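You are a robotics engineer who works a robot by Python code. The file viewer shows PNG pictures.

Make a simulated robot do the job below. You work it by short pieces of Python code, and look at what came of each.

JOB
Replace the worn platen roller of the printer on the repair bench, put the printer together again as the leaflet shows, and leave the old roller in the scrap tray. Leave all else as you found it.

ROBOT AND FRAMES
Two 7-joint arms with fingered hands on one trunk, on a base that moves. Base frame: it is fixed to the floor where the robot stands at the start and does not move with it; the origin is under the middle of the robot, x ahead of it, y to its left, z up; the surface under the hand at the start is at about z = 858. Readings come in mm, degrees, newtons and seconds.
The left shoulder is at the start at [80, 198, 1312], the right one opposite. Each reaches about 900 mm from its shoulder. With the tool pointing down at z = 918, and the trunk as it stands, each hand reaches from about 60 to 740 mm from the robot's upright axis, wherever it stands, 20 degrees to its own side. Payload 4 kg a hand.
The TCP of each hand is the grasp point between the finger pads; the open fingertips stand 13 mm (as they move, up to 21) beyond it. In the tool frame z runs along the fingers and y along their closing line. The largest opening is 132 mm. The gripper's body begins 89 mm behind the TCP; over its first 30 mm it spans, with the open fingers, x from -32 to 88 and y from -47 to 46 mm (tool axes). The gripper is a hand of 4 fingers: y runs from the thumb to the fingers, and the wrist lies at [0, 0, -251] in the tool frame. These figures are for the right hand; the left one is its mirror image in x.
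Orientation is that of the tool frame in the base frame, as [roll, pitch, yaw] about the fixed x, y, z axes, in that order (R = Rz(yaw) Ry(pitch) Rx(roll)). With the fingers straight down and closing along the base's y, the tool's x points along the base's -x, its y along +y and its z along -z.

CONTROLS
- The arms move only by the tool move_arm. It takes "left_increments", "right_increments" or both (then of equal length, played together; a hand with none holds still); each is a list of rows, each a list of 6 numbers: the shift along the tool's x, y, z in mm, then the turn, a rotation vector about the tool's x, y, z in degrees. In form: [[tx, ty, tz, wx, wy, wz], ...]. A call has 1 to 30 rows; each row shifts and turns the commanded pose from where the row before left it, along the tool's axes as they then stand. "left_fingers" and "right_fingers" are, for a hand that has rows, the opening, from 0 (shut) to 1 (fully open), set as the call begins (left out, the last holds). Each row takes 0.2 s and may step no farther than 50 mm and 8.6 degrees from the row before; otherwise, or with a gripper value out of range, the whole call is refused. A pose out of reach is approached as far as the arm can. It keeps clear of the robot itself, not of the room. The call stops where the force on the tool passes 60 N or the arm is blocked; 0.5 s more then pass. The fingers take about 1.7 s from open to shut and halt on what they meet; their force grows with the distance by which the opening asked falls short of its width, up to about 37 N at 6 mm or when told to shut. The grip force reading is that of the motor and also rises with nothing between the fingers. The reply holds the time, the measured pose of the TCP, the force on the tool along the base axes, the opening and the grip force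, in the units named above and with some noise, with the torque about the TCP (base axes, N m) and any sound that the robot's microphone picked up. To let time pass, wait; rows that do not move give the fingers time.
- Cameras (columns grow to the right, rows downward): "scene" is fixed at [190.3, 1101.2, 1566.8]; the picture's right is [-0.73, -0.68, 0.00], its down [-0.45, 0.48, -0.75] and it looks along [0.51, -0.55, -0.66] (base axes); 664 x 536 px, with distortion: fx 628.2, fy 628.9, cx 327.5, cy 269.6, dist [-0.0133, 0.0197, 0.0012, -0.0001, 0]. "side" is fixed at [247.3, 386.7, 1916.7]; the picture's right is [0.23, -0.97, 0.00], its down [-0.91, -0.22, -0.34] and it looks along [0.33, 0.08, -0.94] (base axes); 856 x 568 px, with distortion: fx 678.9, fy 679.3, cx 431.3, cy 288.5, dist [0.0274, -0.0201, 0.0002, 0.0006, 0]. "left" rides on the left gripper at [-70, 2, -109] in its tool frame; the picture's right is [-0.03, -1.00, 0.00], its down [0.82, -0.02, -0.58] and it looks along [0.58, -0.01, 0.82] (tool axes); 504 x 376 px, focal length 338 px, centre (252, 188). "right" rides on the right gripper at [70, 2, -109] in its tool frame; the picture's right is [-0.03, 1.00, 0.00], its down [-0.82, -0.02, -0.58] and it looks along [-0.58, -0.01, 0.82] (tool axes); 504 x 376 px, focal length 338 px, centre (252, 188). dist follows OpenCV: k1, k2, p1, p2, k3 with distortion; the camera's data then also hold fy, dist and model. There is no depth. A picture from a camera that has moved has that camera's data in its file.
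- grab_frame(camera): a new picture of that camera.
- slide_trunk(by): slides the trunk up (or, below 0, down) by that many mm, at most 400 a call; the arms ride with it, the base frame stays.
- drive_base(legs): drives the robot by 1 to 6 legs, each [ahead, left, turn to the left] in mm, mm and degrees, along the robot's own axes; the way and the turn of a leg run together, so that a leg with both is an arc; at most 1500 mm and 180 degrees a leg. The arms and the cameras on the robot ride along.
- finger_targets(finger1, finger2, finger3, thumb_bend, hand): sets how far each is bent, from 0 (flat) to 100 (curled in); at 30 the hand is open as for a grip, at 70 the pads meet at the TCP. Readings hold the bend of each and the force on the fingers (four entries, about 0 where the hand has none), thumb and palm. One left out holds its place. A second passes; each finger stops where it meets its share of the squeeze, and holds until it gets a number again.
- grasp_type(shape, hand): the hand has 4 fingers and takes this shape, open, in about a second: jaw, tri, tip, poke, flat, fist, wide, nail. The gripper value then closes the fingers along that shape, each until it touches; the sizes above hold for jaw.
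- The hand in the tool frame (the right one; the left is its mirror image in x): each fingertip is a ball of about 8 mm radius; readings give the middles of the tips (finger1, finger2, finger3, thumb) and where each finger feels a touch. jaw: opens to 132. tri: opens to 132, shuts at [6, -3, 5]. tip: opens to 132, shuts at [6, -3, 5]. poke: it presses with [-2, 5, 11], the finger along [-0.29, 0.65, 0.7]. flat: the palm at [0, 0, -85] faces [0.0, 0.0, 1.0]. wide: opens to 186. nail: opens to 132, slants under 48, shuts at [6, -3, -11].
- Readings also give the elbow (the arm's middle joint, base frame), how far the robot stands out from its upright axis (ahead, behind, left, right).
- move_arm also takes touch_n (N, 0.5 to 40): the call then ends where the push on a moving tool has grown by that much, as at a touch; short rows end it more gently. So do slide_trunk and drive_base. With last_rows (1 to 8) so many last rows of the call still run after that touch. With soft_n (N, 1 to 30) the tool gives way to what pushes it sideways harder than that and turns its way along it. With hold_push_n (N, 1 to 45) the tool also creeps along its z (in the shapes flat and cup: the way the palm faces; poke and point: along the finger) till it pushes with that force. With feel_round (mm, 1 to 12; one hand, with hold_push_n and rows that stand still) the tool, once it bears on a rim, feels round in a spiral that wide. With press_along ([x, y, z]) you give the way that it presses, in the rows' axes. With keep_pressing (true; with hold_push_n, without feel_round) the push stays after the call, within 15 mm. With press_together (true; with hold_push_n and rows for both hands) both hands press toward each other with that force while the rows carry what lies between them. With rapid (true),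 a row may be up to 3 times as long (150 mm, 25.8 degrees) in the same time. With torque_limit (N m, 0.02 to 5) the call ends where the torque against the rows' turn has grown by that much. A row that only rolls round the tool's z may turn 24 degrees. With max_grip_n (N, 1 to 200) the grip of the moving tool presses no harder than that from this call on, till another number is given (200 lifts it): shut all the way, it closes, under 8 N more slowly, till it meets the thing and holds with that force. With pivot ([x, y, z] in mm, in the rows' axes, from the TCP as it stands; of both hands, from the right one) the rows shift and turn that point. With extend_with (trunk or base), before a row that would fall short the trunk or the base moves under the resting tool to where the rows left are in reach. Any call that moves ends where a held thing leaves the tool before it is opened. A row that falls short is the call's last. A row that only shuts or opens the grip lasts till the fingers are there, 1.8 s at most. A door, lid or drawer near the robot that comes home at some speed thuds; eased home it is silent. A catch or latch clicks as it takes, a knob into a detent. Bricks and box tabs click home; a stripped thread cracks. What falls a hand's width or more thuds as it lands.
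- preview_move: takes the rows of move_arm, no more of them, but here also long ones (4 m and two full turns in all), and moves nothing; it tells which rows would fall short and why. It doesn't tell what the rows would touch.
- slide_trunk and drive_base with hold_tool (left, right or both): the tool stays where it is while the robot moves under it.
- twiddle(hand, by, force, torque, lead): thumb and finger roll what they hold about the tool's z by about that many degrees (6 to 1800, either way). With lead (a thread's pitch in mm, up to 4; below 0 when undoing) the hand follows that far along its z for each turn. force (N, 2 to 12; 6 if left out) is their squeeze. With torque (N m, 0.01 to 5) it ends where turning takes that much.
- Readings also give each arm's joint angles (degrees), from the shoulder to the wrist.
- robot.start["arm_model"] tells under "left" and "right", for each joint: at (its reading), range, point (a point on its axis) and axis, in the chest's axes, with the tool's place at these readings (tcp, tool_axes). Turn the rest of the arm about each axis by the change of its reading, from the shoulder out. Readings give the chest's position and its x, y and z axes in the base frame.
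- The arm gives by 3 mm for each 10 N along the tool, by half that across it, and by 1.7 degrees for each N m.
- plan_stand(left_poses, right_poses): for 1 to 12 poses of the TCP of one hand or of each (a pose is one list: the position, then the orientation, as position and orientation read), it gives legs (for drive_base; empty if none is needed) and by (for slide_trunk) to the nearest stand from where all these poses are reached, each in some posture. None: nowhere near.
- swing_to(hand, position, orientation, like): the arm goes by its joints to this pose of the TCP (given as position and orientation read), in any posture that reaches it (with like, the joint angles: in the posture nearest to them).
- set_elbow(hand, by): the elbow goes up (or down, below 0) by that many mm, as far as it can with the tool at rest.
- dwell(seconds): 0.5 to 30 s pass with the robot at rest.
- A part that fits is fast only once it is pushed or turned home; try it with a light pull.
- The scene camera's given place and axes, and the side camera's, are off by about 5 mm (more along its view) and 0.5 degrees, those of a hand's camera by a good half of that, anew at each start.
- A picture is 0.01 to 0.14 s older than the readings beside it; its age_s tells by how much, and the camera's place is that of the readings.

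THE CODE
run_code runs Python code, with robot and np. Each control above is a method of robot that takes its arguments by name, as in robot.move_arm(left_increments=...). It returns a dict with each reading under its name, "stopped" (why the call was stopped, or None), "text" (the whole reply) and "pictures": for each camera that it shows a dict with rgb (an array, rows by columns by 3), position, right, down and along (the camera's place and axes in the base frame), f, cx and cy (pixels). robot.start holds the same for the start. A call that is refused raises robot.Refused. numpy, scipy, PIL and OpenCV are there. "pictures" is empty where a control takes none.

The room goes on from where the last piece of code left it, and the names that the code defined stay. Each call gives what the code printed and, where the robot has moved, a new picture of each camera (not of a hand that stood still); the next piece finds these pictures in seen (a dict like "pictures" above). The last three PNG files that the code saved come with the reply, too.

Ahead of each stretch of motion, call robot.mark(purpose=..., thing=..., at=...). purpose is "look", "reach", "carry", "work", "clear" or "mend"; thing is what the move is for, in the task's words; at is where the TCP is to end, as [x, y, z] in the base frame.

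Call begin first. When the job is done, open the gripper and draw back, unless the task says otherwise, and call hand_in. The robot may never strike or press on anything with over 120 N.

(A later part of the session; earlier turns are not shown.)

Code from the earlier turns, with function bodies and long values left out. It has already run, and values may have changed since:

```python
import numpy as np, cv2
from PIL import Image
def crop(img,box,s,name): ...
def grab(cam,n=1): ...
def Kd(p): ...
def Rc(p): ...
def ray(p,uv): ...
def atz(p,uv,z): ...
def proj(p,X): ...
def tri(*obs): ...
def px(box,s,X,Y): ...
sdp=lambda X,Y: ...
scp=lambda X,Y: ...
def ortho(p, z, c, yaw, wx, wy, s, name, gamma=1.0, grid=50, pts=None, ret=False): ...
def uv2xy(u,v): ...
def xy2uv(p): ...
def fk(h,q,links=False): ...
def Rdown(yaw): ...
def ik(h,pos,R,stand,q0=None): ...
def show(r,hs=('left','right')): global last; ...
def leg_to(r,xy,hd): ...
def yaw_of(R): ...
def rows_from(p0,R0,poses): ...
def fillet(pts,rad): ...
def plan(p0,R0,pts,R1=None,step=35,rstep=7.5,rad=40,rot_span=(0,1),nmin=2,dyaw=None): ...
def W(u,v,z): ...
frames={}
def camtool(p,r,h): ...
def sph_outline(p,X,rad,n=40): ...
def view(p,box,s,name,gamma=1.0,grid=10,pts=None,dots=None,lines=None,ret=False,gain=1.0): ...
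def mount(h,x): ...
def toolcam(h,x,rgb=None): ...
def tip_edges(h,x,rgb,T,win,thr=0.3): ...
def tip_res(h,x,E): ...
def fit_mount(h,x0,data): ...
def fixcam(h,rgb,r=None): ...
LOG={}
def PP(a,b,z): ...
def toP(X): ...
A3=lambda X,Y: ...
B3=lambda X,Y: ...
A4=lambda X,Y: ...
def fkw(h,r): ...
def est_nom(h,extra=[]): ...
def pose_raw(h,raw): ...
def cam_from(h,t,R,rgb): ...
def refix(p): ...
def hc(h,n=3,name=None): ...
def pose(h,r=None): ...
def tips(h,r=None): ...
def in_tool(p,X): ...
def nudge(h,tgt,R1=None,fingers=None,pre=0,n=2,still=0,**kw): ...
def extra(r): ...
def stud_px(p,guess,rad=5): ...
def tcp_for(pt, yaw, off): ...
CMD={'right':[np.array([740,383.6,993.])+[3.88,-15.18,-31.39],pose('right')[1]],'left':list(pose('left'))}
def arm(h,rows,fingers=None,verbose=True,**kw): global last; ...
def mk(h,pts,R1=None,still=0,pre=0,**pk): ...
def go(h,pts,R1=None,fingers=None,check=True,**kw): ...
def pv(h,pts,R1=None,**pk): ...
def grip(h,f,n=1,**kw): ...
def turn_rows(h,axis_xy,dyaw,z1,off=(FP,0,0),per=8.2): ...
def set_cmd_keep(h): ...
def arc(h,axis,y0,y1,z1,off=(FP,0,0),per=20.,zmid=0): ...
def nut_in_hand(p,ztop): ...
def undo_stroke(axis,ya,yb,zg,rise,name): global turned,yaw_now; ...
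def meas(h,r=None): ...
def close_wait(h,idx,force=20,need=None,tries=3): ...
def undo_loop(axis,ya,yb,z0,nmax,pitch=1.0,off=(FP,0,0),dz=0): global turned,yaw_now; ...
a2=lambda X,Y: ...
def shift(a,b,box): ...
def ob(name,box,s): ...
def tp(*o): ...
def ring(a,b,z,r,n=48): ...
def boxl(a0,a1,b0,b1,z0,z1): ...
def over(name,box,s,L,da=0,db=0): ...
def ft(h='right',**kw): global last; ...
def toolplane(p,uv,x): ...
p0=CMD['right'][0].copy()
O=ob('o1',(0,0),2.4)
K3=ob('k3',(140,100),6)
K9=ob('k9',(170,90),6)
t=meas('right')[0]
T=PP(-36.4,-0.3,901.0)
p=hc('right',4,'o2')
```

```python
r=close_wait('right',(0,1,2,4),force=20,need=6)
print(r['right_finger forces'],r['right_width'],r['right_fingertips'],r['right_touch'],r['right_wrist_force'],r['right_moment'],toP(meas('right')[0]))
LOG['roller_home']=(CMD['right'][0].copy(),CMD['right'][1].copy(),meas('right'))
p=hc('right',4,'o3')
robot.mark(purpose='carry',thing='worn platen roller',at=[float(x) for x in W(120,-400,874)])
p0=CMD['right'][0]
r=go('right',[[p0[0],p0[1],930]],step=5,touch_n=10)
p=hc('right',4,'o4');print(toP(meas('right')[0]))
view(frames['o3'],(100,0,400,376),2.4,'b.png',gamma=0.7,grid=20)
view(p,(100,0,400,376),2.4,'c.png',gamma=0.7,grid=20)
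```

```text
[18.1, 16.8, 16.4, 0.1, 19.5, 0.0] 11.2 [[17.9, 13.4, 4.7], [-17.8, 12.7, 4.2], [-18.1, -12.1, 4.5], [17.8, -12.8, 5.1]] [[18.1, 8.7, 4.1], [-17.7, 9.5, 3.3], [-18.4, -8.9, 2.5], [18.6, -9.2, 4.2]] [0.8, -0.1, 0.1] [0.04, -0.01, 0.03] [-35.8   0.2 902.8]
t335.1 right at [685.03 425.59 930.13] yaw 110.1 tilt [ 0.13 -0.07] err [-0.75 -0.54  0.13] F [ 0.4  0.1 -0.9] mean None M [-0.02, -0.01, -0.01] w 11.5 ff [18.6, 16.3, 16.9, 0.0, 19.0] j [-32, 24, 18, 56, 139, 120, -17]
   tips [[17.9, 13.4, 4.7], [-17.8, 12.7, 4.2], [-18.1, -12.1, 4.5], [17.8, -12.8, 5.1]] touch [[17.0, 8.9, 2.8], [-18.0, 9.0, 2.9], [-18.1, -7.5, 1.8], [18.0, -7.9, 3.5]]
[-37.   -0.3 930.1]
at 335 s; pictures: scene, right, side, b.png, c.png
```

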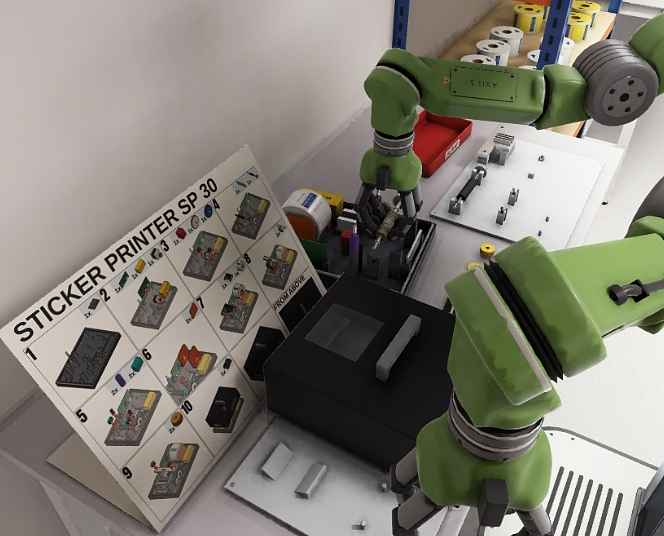

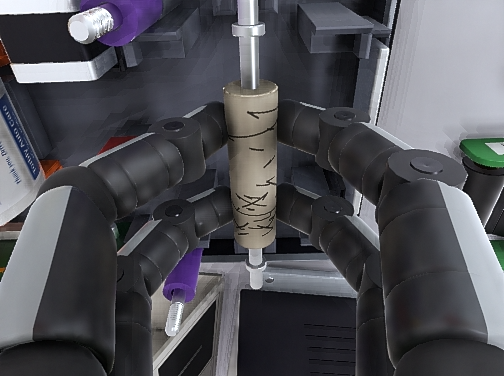

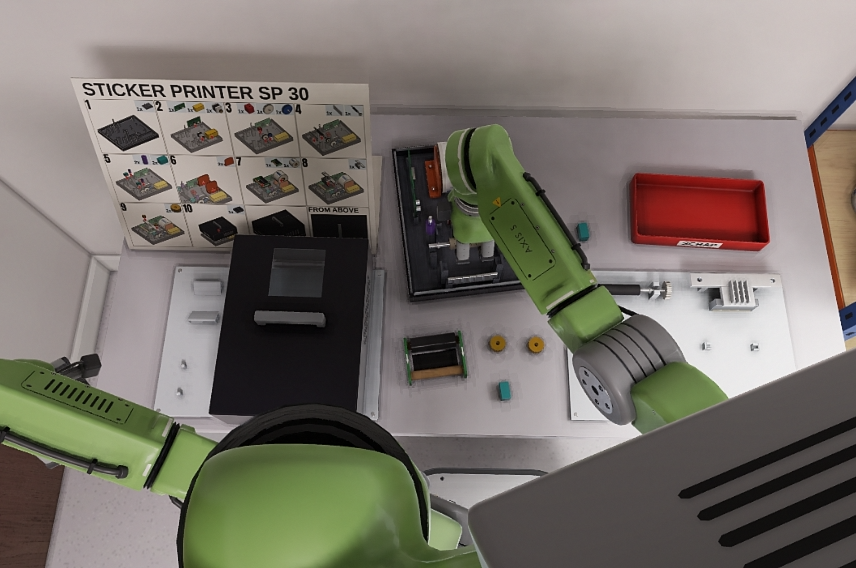

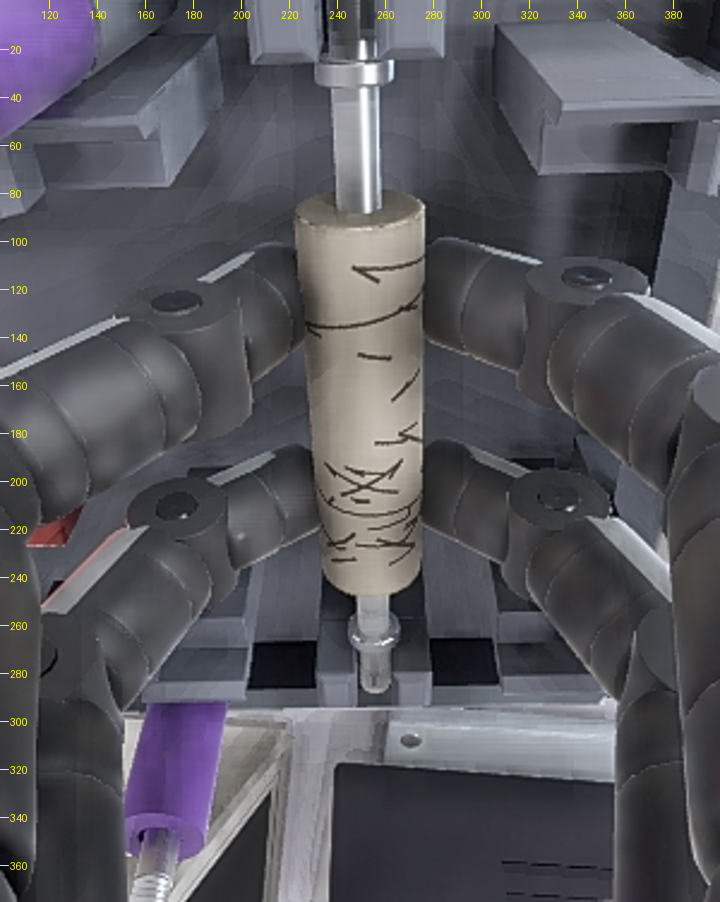

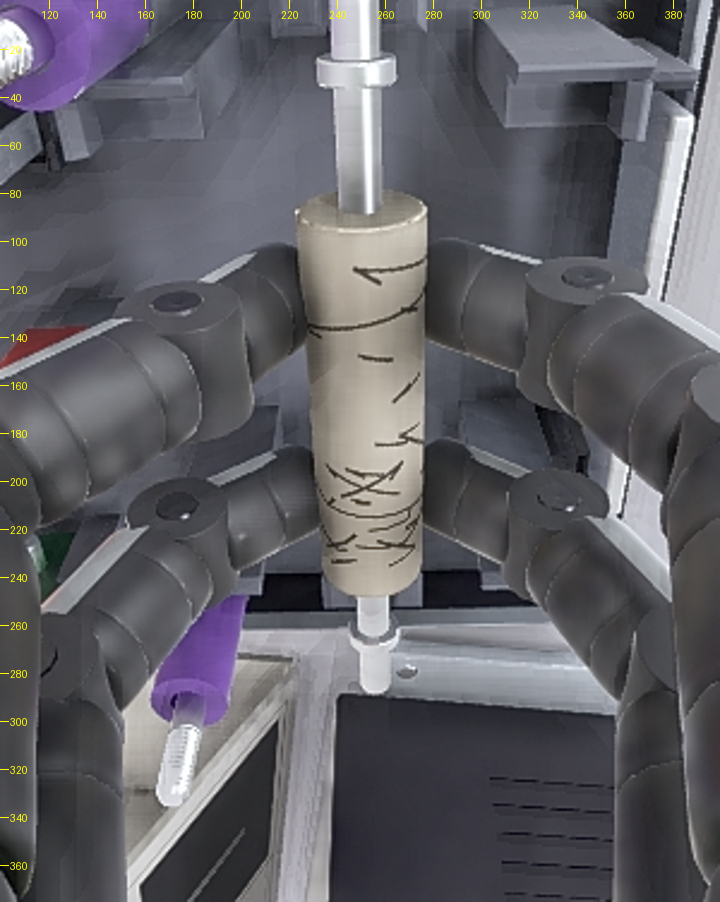

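```python
frames['sd6']=grab('side',6); frames['sc6']=grab('scene',6)
view(frames['sd6'],(570,160,800,340),5,'a.png',gamma=0.8,grid=10)
view(frames['sc6'],(390,90,560,240),7,'b.png',gamma=0.8,grid=10)
for k in ['r0','r1','r2','n1','n4','h5','h6','h7']:
    t=frames[k]['t'];print(k,xy2uv(t[:2]) if True else 0,t[2].round(1),round(yaw_of(frames[k]['R']),1))
im=Image.new('RGB',(1210,904))
for i,k in enumerate(['r1','r2','h5','h7']): im.paste(view(frames[k],(0,0,504,376),1.2,'',gamma=0.8,grid=50,ret=True),((i%2)*605,(i//2)*452))
im.save('c.png')
```

```text
r0 [-161.4  -359.71] 1032.5 -0.0
r1 [ -96.76 -288.4 ] 1034.5 3.2
r2 [ -99.52 -292.09] 1053.1 3.1
n1 [ 87.91 -49.32] 963.4 -115.0
n4 [ 87.99 -50.16] 989.3 -114.8
h5 [ -25.18 -441.53] 912.7 102.7
h6 [ -25.53 -441.92] 895.3 102.6
h7 [ -26.1  -442.04] 896.7 102.8
at 335 s; pictures: a.png, b.png, c.png
```

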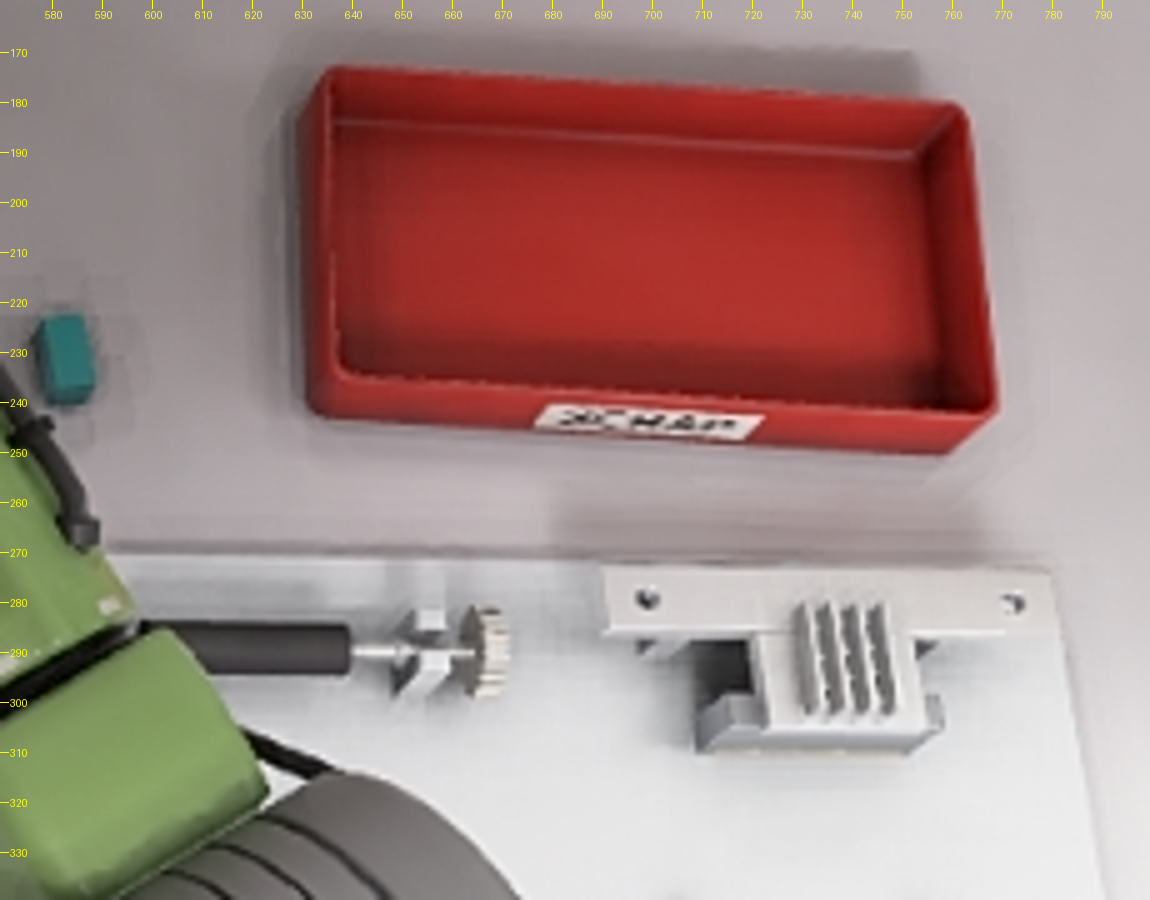

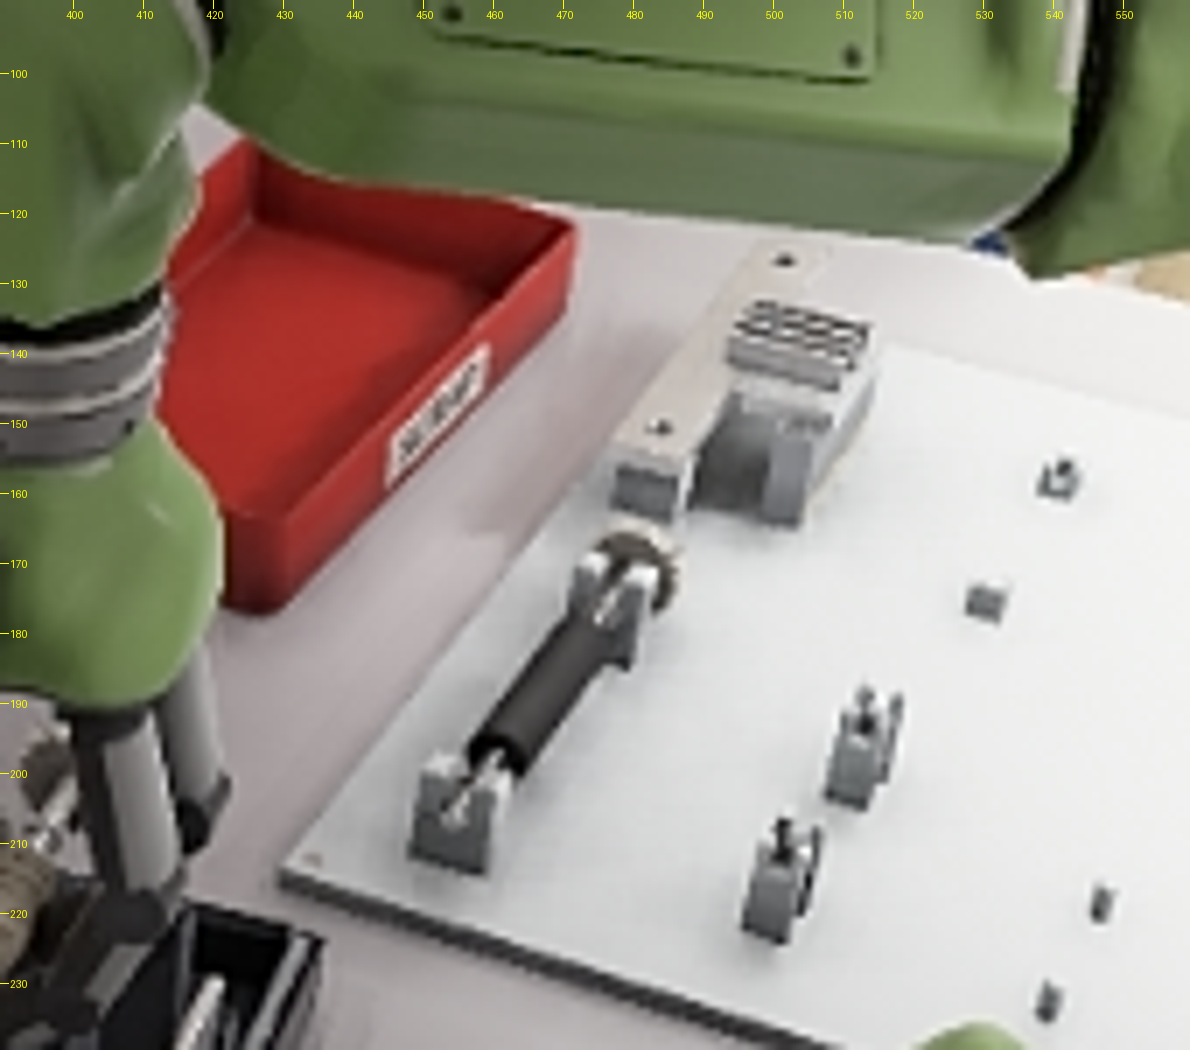

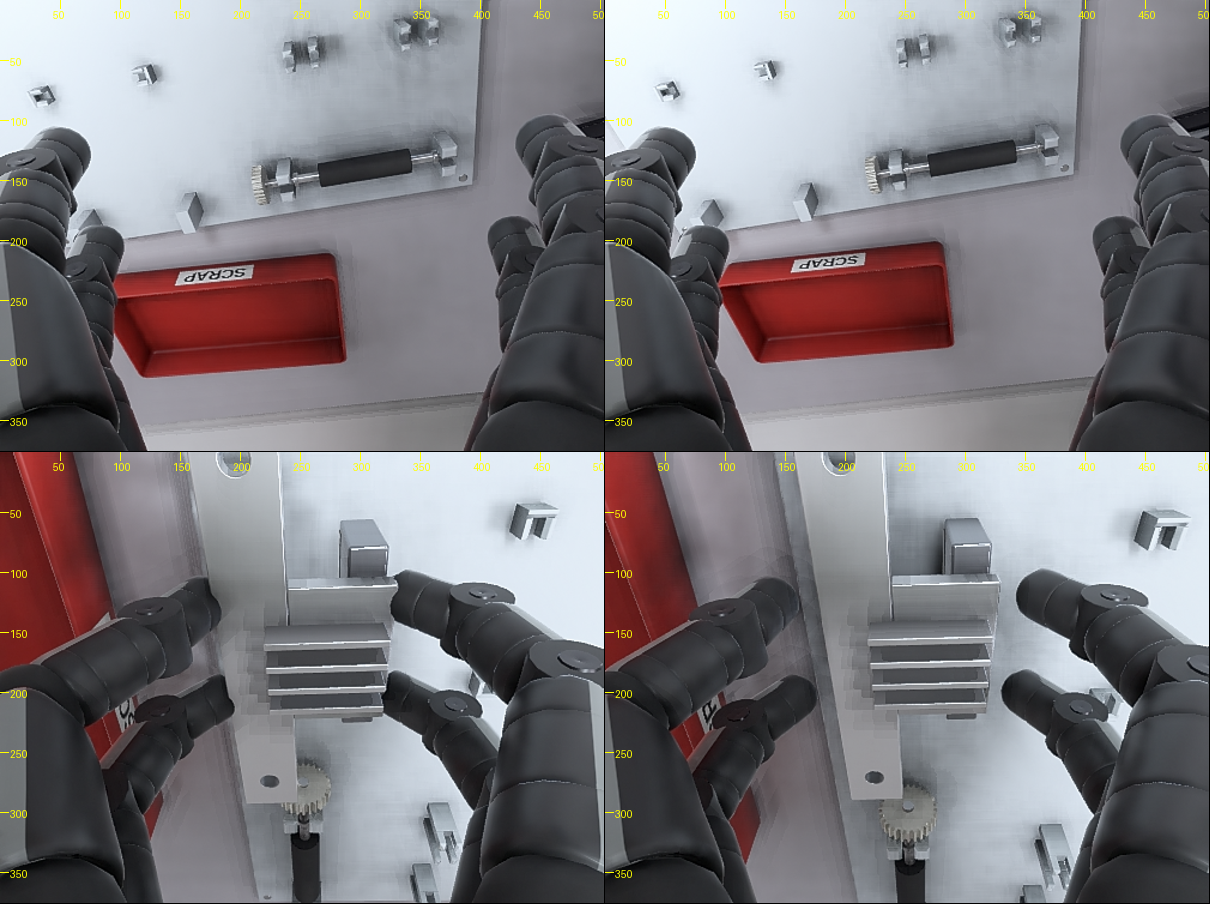

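```python
SD=ob('sd6',(570,160),5);SC=ob('sc6',(390,90),7)
def tw(*o):
    X,e=tri(*o);return np.r_[xy2uv(X[:2]),X[2]].round(1),e
print('tray FR top',tw(SD(995,410),SC(573,226)))
print('tray FL top',tw(SD(340,372),SC(272,515)))
for nm,q in [('BL',(332,68)),('BR',(965,105)),('FR',(995,410)),('FL',(340,372))]:
    print(nm,xy2uv(atz(*SD(*q),896)[:2]))
view(frames['r1'],(195,95,395,185),6,'a.png',gamma=0.8,grid=10)
view(frames['h7'],(200,260,310,376),8,'b.png',gamma=0.8,grid=10)
view(frames['r0'],(0,0,504,376),2,'c.png',gamma=0.8,grid=50)
```

```text
tray FR top (array([  63.6, -502.6,  883.3]), [1.2, 1.2])
tray FL top (array([  73.3, -287.8,  887.1]), [2.4, 2.4])
BL [ 179.41 -291.37]
BR [ 168.58 -502.15]
FR [  56.56 -495.71]
FL [  66.49 -284.76]
at 335 s; pictures: a.png, b.png, c.png
```

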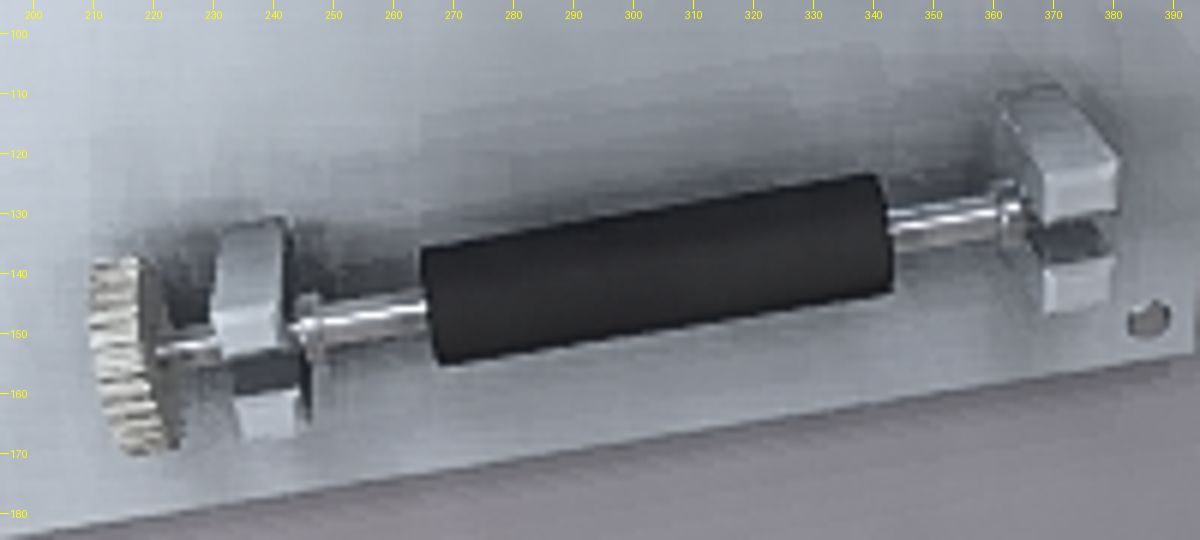

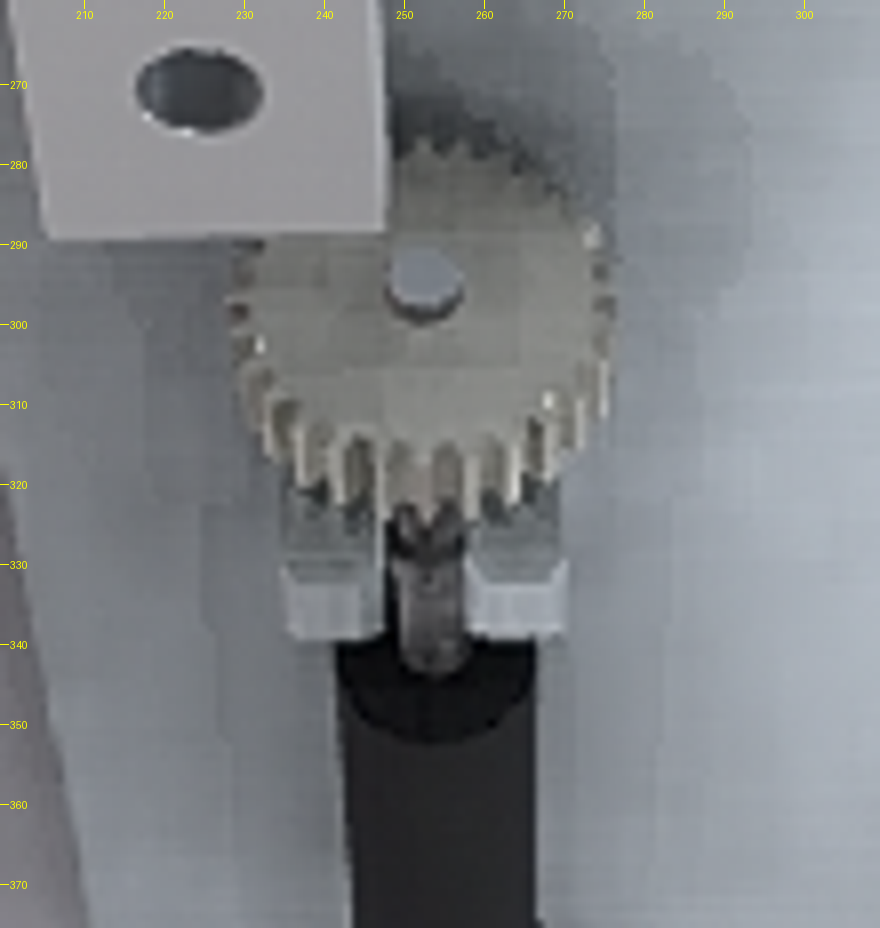

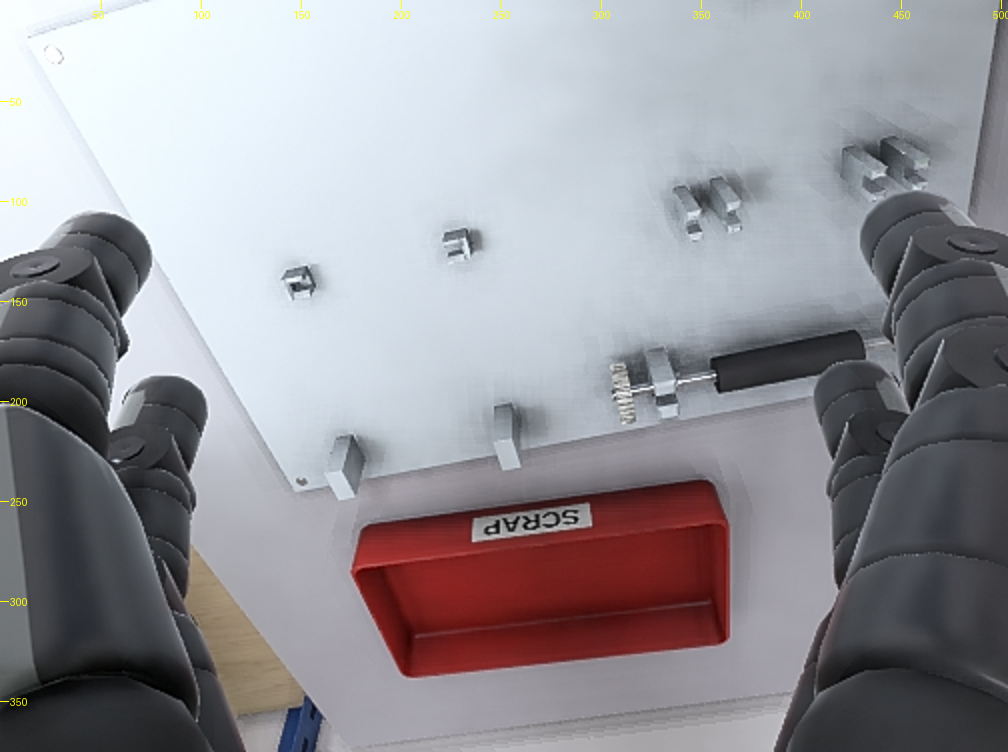

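```python
R1o=ob('r1',(195,95),6);H7=ob('h7',(200,260),8)
print('new rubber right end',tw(R1o(430,306),H7(435,660)))
print('left end', xy2uv(atz(*R1o(886,233),881)[:2]), 'right end',xy2uv(atz(*R1o(430,306),881)[:2]))
p0=CMD['right'][0]
r=go('right',[[p0[0],p0[1],990],W(105,-300,985),W(124,-393,935),W(124,-393,884)],Rdown(99.8),step=32,rad=28,rot_span=(0.15,0.85))
p=hc('right',3,'o5');view(p,(0,0,504,376),2,'c.png',gamma=0.8,grid=50)
```

```text
new rubber right end (array([ -23.6, -291.3,  876.9]), [0.5, 0.5])
left end [ -25.62 -225.63] right end [ -26.4  -291.12]
t339.7 right at [856.68  73.19 884.82] yaw 99.9 tilt [-0.34  0.27] err [0.56 0.03 0.82] F [ 0.   0.3 -0.8] mean None M [0.0, 0.0, 0.02] w 11.6 ff [17.1, 15.8, 16.5, 0.0, 18.7] j [12, 34, 10, 41, 148, 103, -41]
   tips [[17.9, 13.4, 4.7], [-17.8, 12.7, 4.2], [-18.1, -12.1, 4.5], [17.8, -12.8, 5.1]] touch [[18.2, 8.8, 3.5], [-18.3, 8.1, 2.2], [-17.6, -8.7, 1.9], [18.7, -7.7, 3.5]]
at 340 s; pictures: scene, right, side, c.png
```

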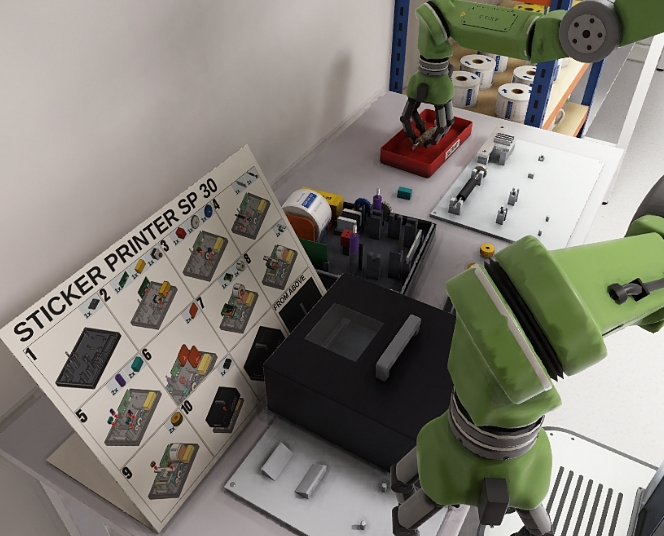

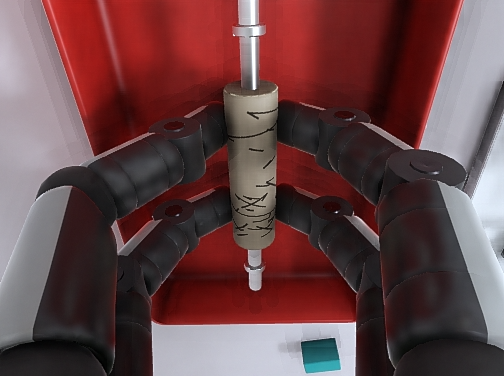

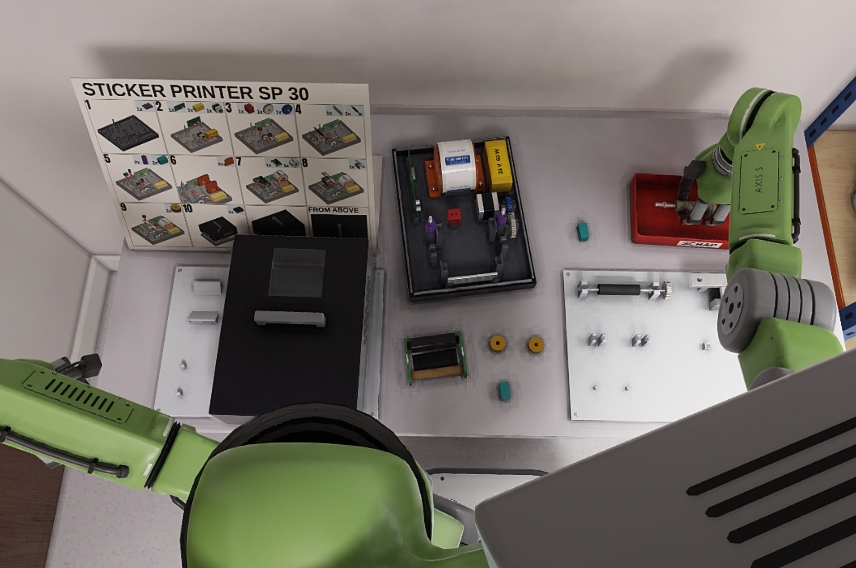

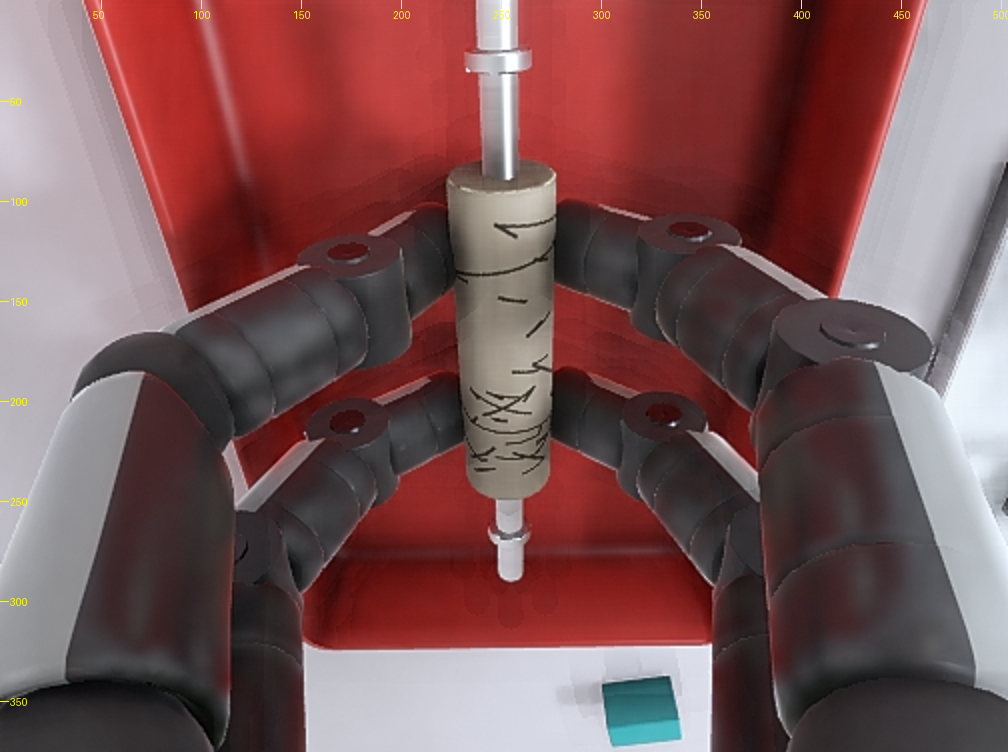

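```python
p0=CMD['right'][0]
r=go('right',[[p0[0],p0[1],867.5]],step=3,touch_n=2)
p0=CMD['right'][0].copy()
if p0[2]<876:
    robot.mark(purpose='clear',thing='worn platen roller',at=[float(p0[0]),float(p0[1]),925.])
    r=grip('right',0.22,n=3)
    hc('right',2,'o6')
    robot.mark(purpose='reach',thing='new platen roller',at=[float(x) for x in W(-23.3,-258.2,881)])
    r=go('right',[[p0[0],p0[1],940],W(-23.3,-258.2,945),W(-23.3,-258.2,912)],Rdown(102.3),step=28,rad=28)
    p=hc('right',4,'p1');view(p,(0,0,504,376),2.4,'c.png',gamma=0.8,grid=20)
```

```text
t341.9 right at [857.66  71.86 869.07] yaw 99.9 tilt [-0.21  0.15] err [ 1.4  -1.3   1.57] F [ 0.2 -0.5 -1.1] mean None M [0.01, 0.01, -0.02] w 11.6 ff [17.7, 15.7, 16.4, 0.1, 19.2] j [12, 36, 7, 39, 150, 99, -39]
   STOP stopped in row 8 (right hand): the force on the tool changed by as much as was asked; the commanded pose now lies on the row's line, as far along as the tool got
   tips [[17.9, 13.4, 4.7], [-17.8, 12.7, 4.2], [-18.1, -12.1, 4.5], [17.8, -12.8, 5.1]] touch [[18.1, 8.9, 2.7], [-18.7, 8.4, 1.6], [-17.6, -7.6, 1.7], [17.8, -7.8, 3.6]]
t343.5 right at [856.68  72.13 870.94] yaw 99.8 tilt [-0.29  0.22] err [-0.98  0.26  1.87] F [0.  0.4 0.3] mean [-0.06, -0.02, -0.25] M [-0.02, 0.01, -0.03] w 28.1 ff [0.0, 0.1, 0.0, 0.0, 0.0] j [12, 36, 8, 39, 150, 99, -40]
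t346.6 right at [683.72 173.42 912.64] yaw 102.2 tilt [-0.16 -0.07] err [0.59 0.54 0.64] F [ 0.2 -0.5  0.3] mean None M [-0.03, -0.01, 0.01] w 28.1 ff [0.0, 0.0, 0.0, 0.1, 0.0] j [-4, -9, 33, 79, 133, 130, -42]
at 347 s; pictures: scene, right, side, c.png
```

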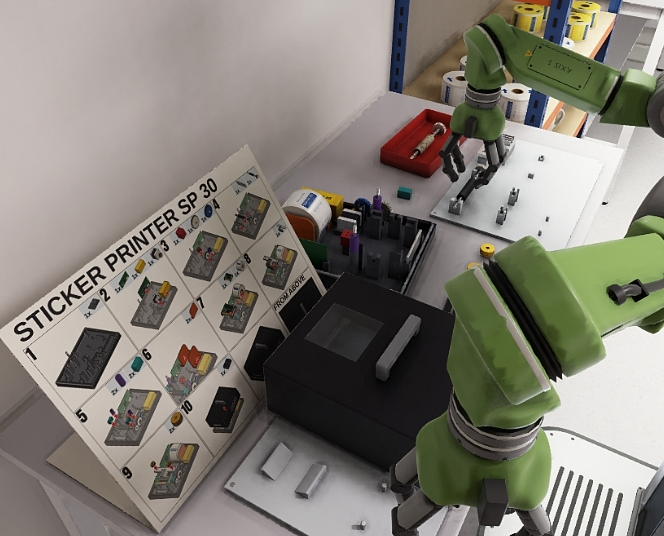

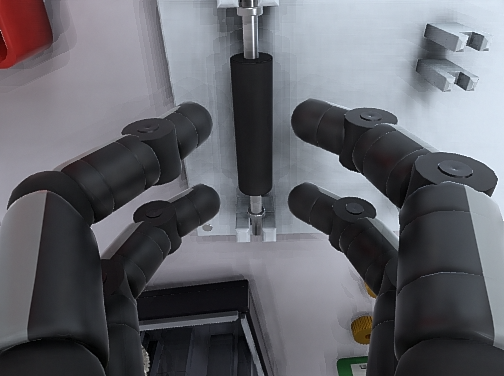

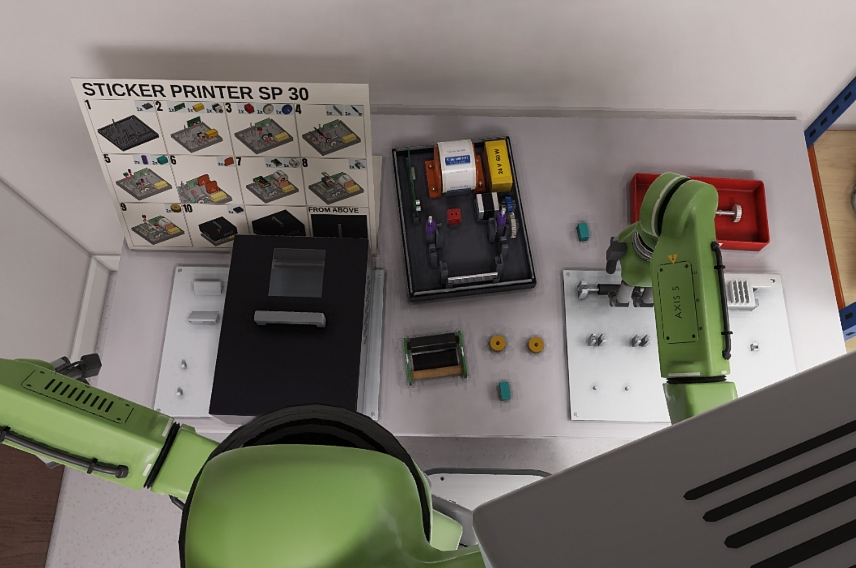

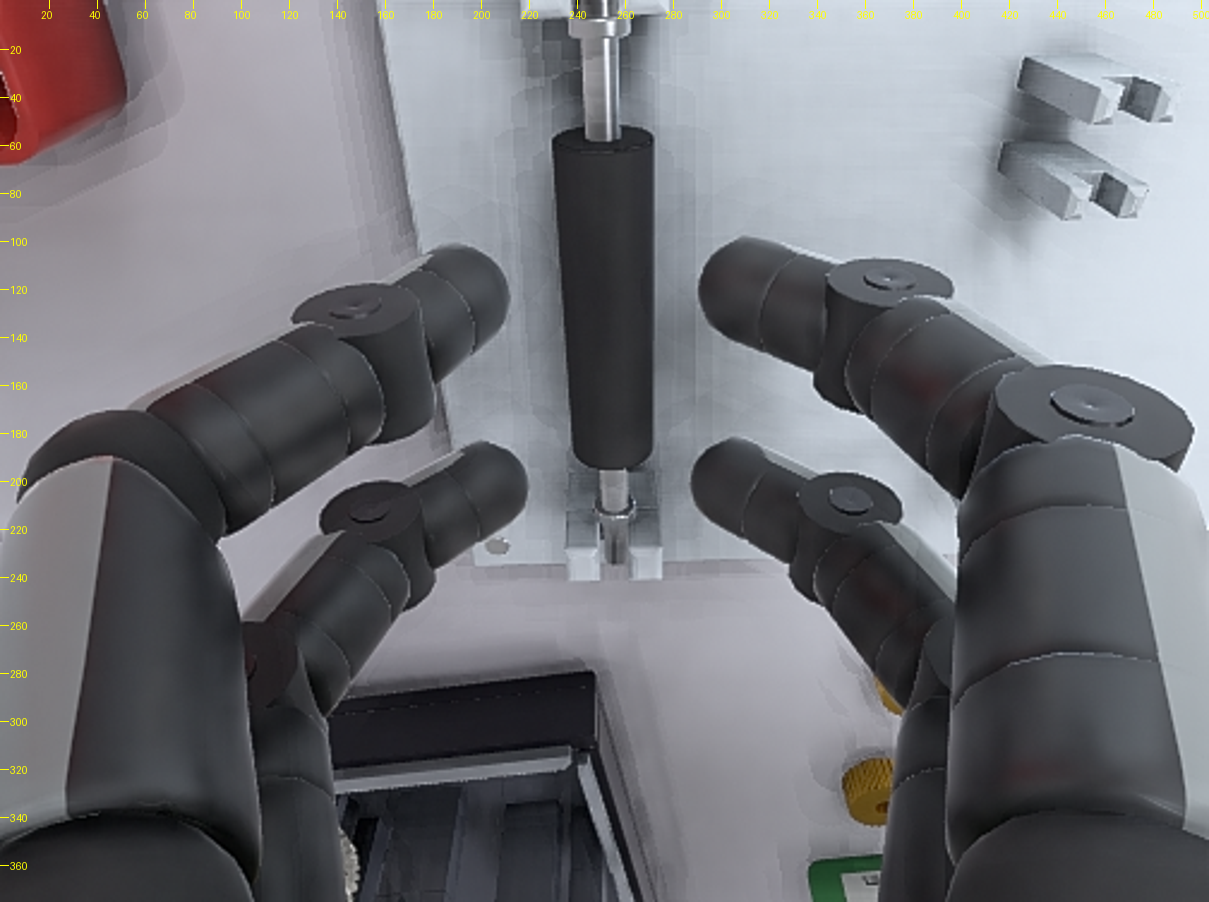

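```python
def side_by(ps,box,s,file,gamma=0.7,grid=10,**kw):
    ims=[view(q,box,s,'',gamma=gamma,grid=grid,ret=True,**kw) for q in ps]
    im=Image.new('RGB',(sum(i.width for i in ims)+4*len(ims),ims[0].height),(255,255,255));x=0
    for i in ims: im.paste(i,(x,0));x+=i.width+4
    im.save(file)
side_by([frames['o1'],frames['p1']],(220,0,280,80),10,'a.png')
side_by([frames['o1'],frames['p1']],(225,175,285,250),10,'b.png')
```

```text
at 347 s; pictures: a.png, b.png
```

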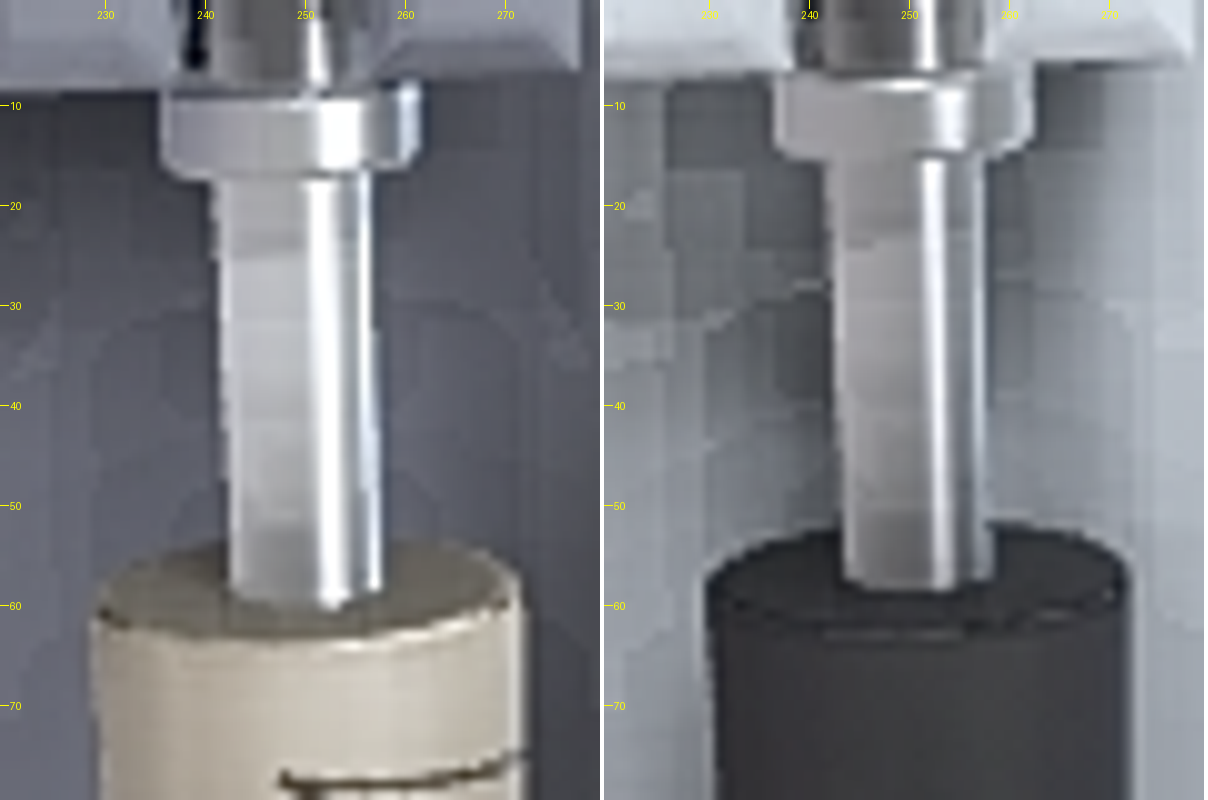

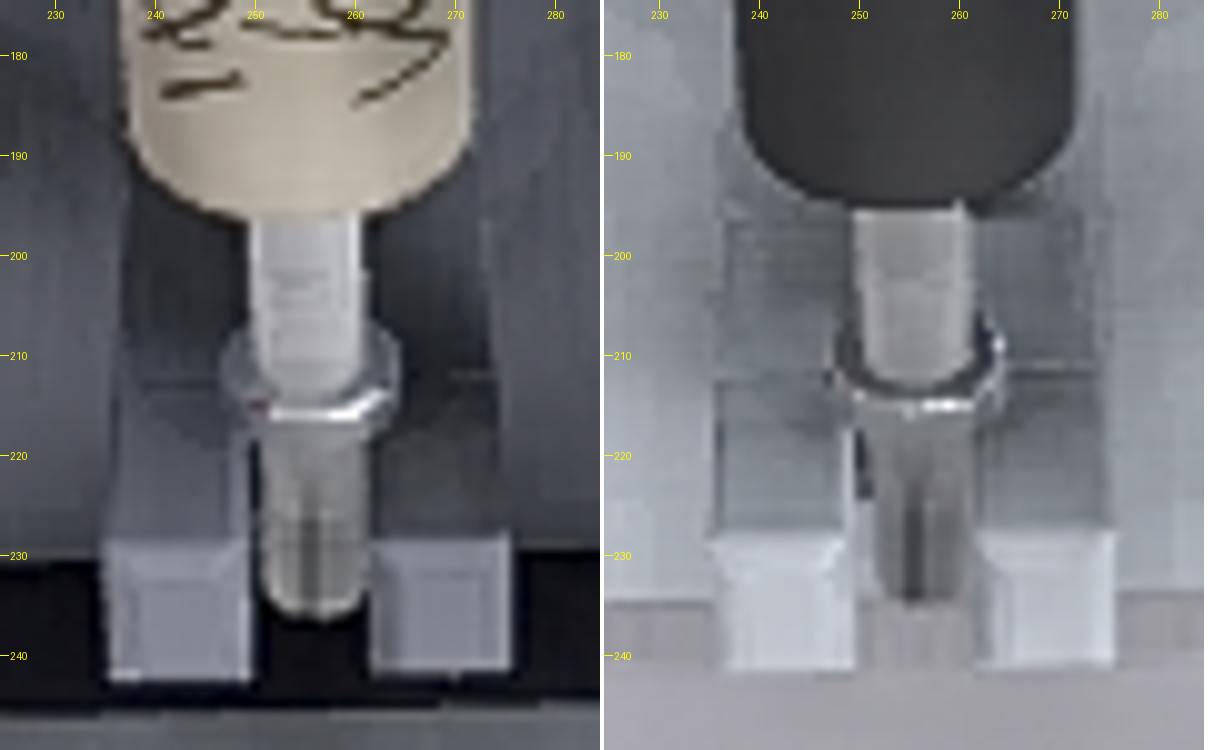

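```python
t,R=meas('right'); T=t+R@np.array([0.7,0.15,0]); T[2]=877.3
T[:2]-=0.5*(t-CMD['right'][0])[:2]
r=go('right',[T],step=10)
p=hc('right',4,'p2')
r=close_wait('right',(0,1,2,4),force=20,need=6)
print(r['right_finger forces'],r['right_width'],r['right_fingertips'],r['right_touch'],r['right_wrist_force'],r['right_moment'],meas('right')[0])
p=hc('right',4,'p3')
robot.mark(purpose='carry',thing='new platen roller',at=[float(x) for x in LOG['roller_home'][2][0]])
p0=CMD['right'][0]
r=go('right',[[p0[0],p0[1],903]],step=5,touch_n=10)
p=hc('right',4,'p4')
side_by([frames['o2'],frames['p2'],frames['o4'],frames['p4']],(200,0,300,310),3,'a.png',grid=20)
```

```text
t348.0 right at [682.36 173.69 878.66] yaw 102.2 tilt [-0.21 -0.04] err [-1.14  1.19  1.36] F [-0.5  0.6  0.9] mean None M [0.01, -0.03, 0.01] w 28.1 ff [0.1, 0.0, 0.0, 0.0, 0.0] j [-4, -7, 28, 77, 138, 122, -37]
[18.1, 15.7, 17.0, 0.0, 17.2, 0.1] 12.7 [[17.5, 11.7, 4.7], [-18.4, 12.0, 3.9], [-18.1, -13.5, 4.5], [17.5, -13.4, 5.1]] [[17.2, 8.4, 3.5], [-18.5, 8.3, 2.3], [-18.8, -8.8, 3.2], [18.4, -9.9, 2.9]] [1.8, 0.2, -0.3] [-0.01, 0.02, -0.05] [682.65 173.63 878.44]
t351.4 right at [682.39 173.35 903.35] yaw 102.2 tilt [ 0.03 -0.11] err [-0.49  0.19  0.35] F [-0.1 -0.2 -0.4] mean None M [0.01, -0.01, -0.02] w 12.6 ff [18.2, 16.4, 16.4, 0.1, 17.3] j [-4, -9, 32, 79, 134, 128, -41]
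   tips [[17.5, 11.7, 4.7], [-18.4, 12.0, 3.9], [-18.1, -13.5, 4.5], [18.1, -15.1, 4.2]] touch [[17.7, 8.5, 3.6], [-17.6, 8.3, 1.6], [-18.0, -9.5, 1.3], [17.6, -8.5, 3.4]]
at 351 s; pictures: scene, right, side, a.png
```

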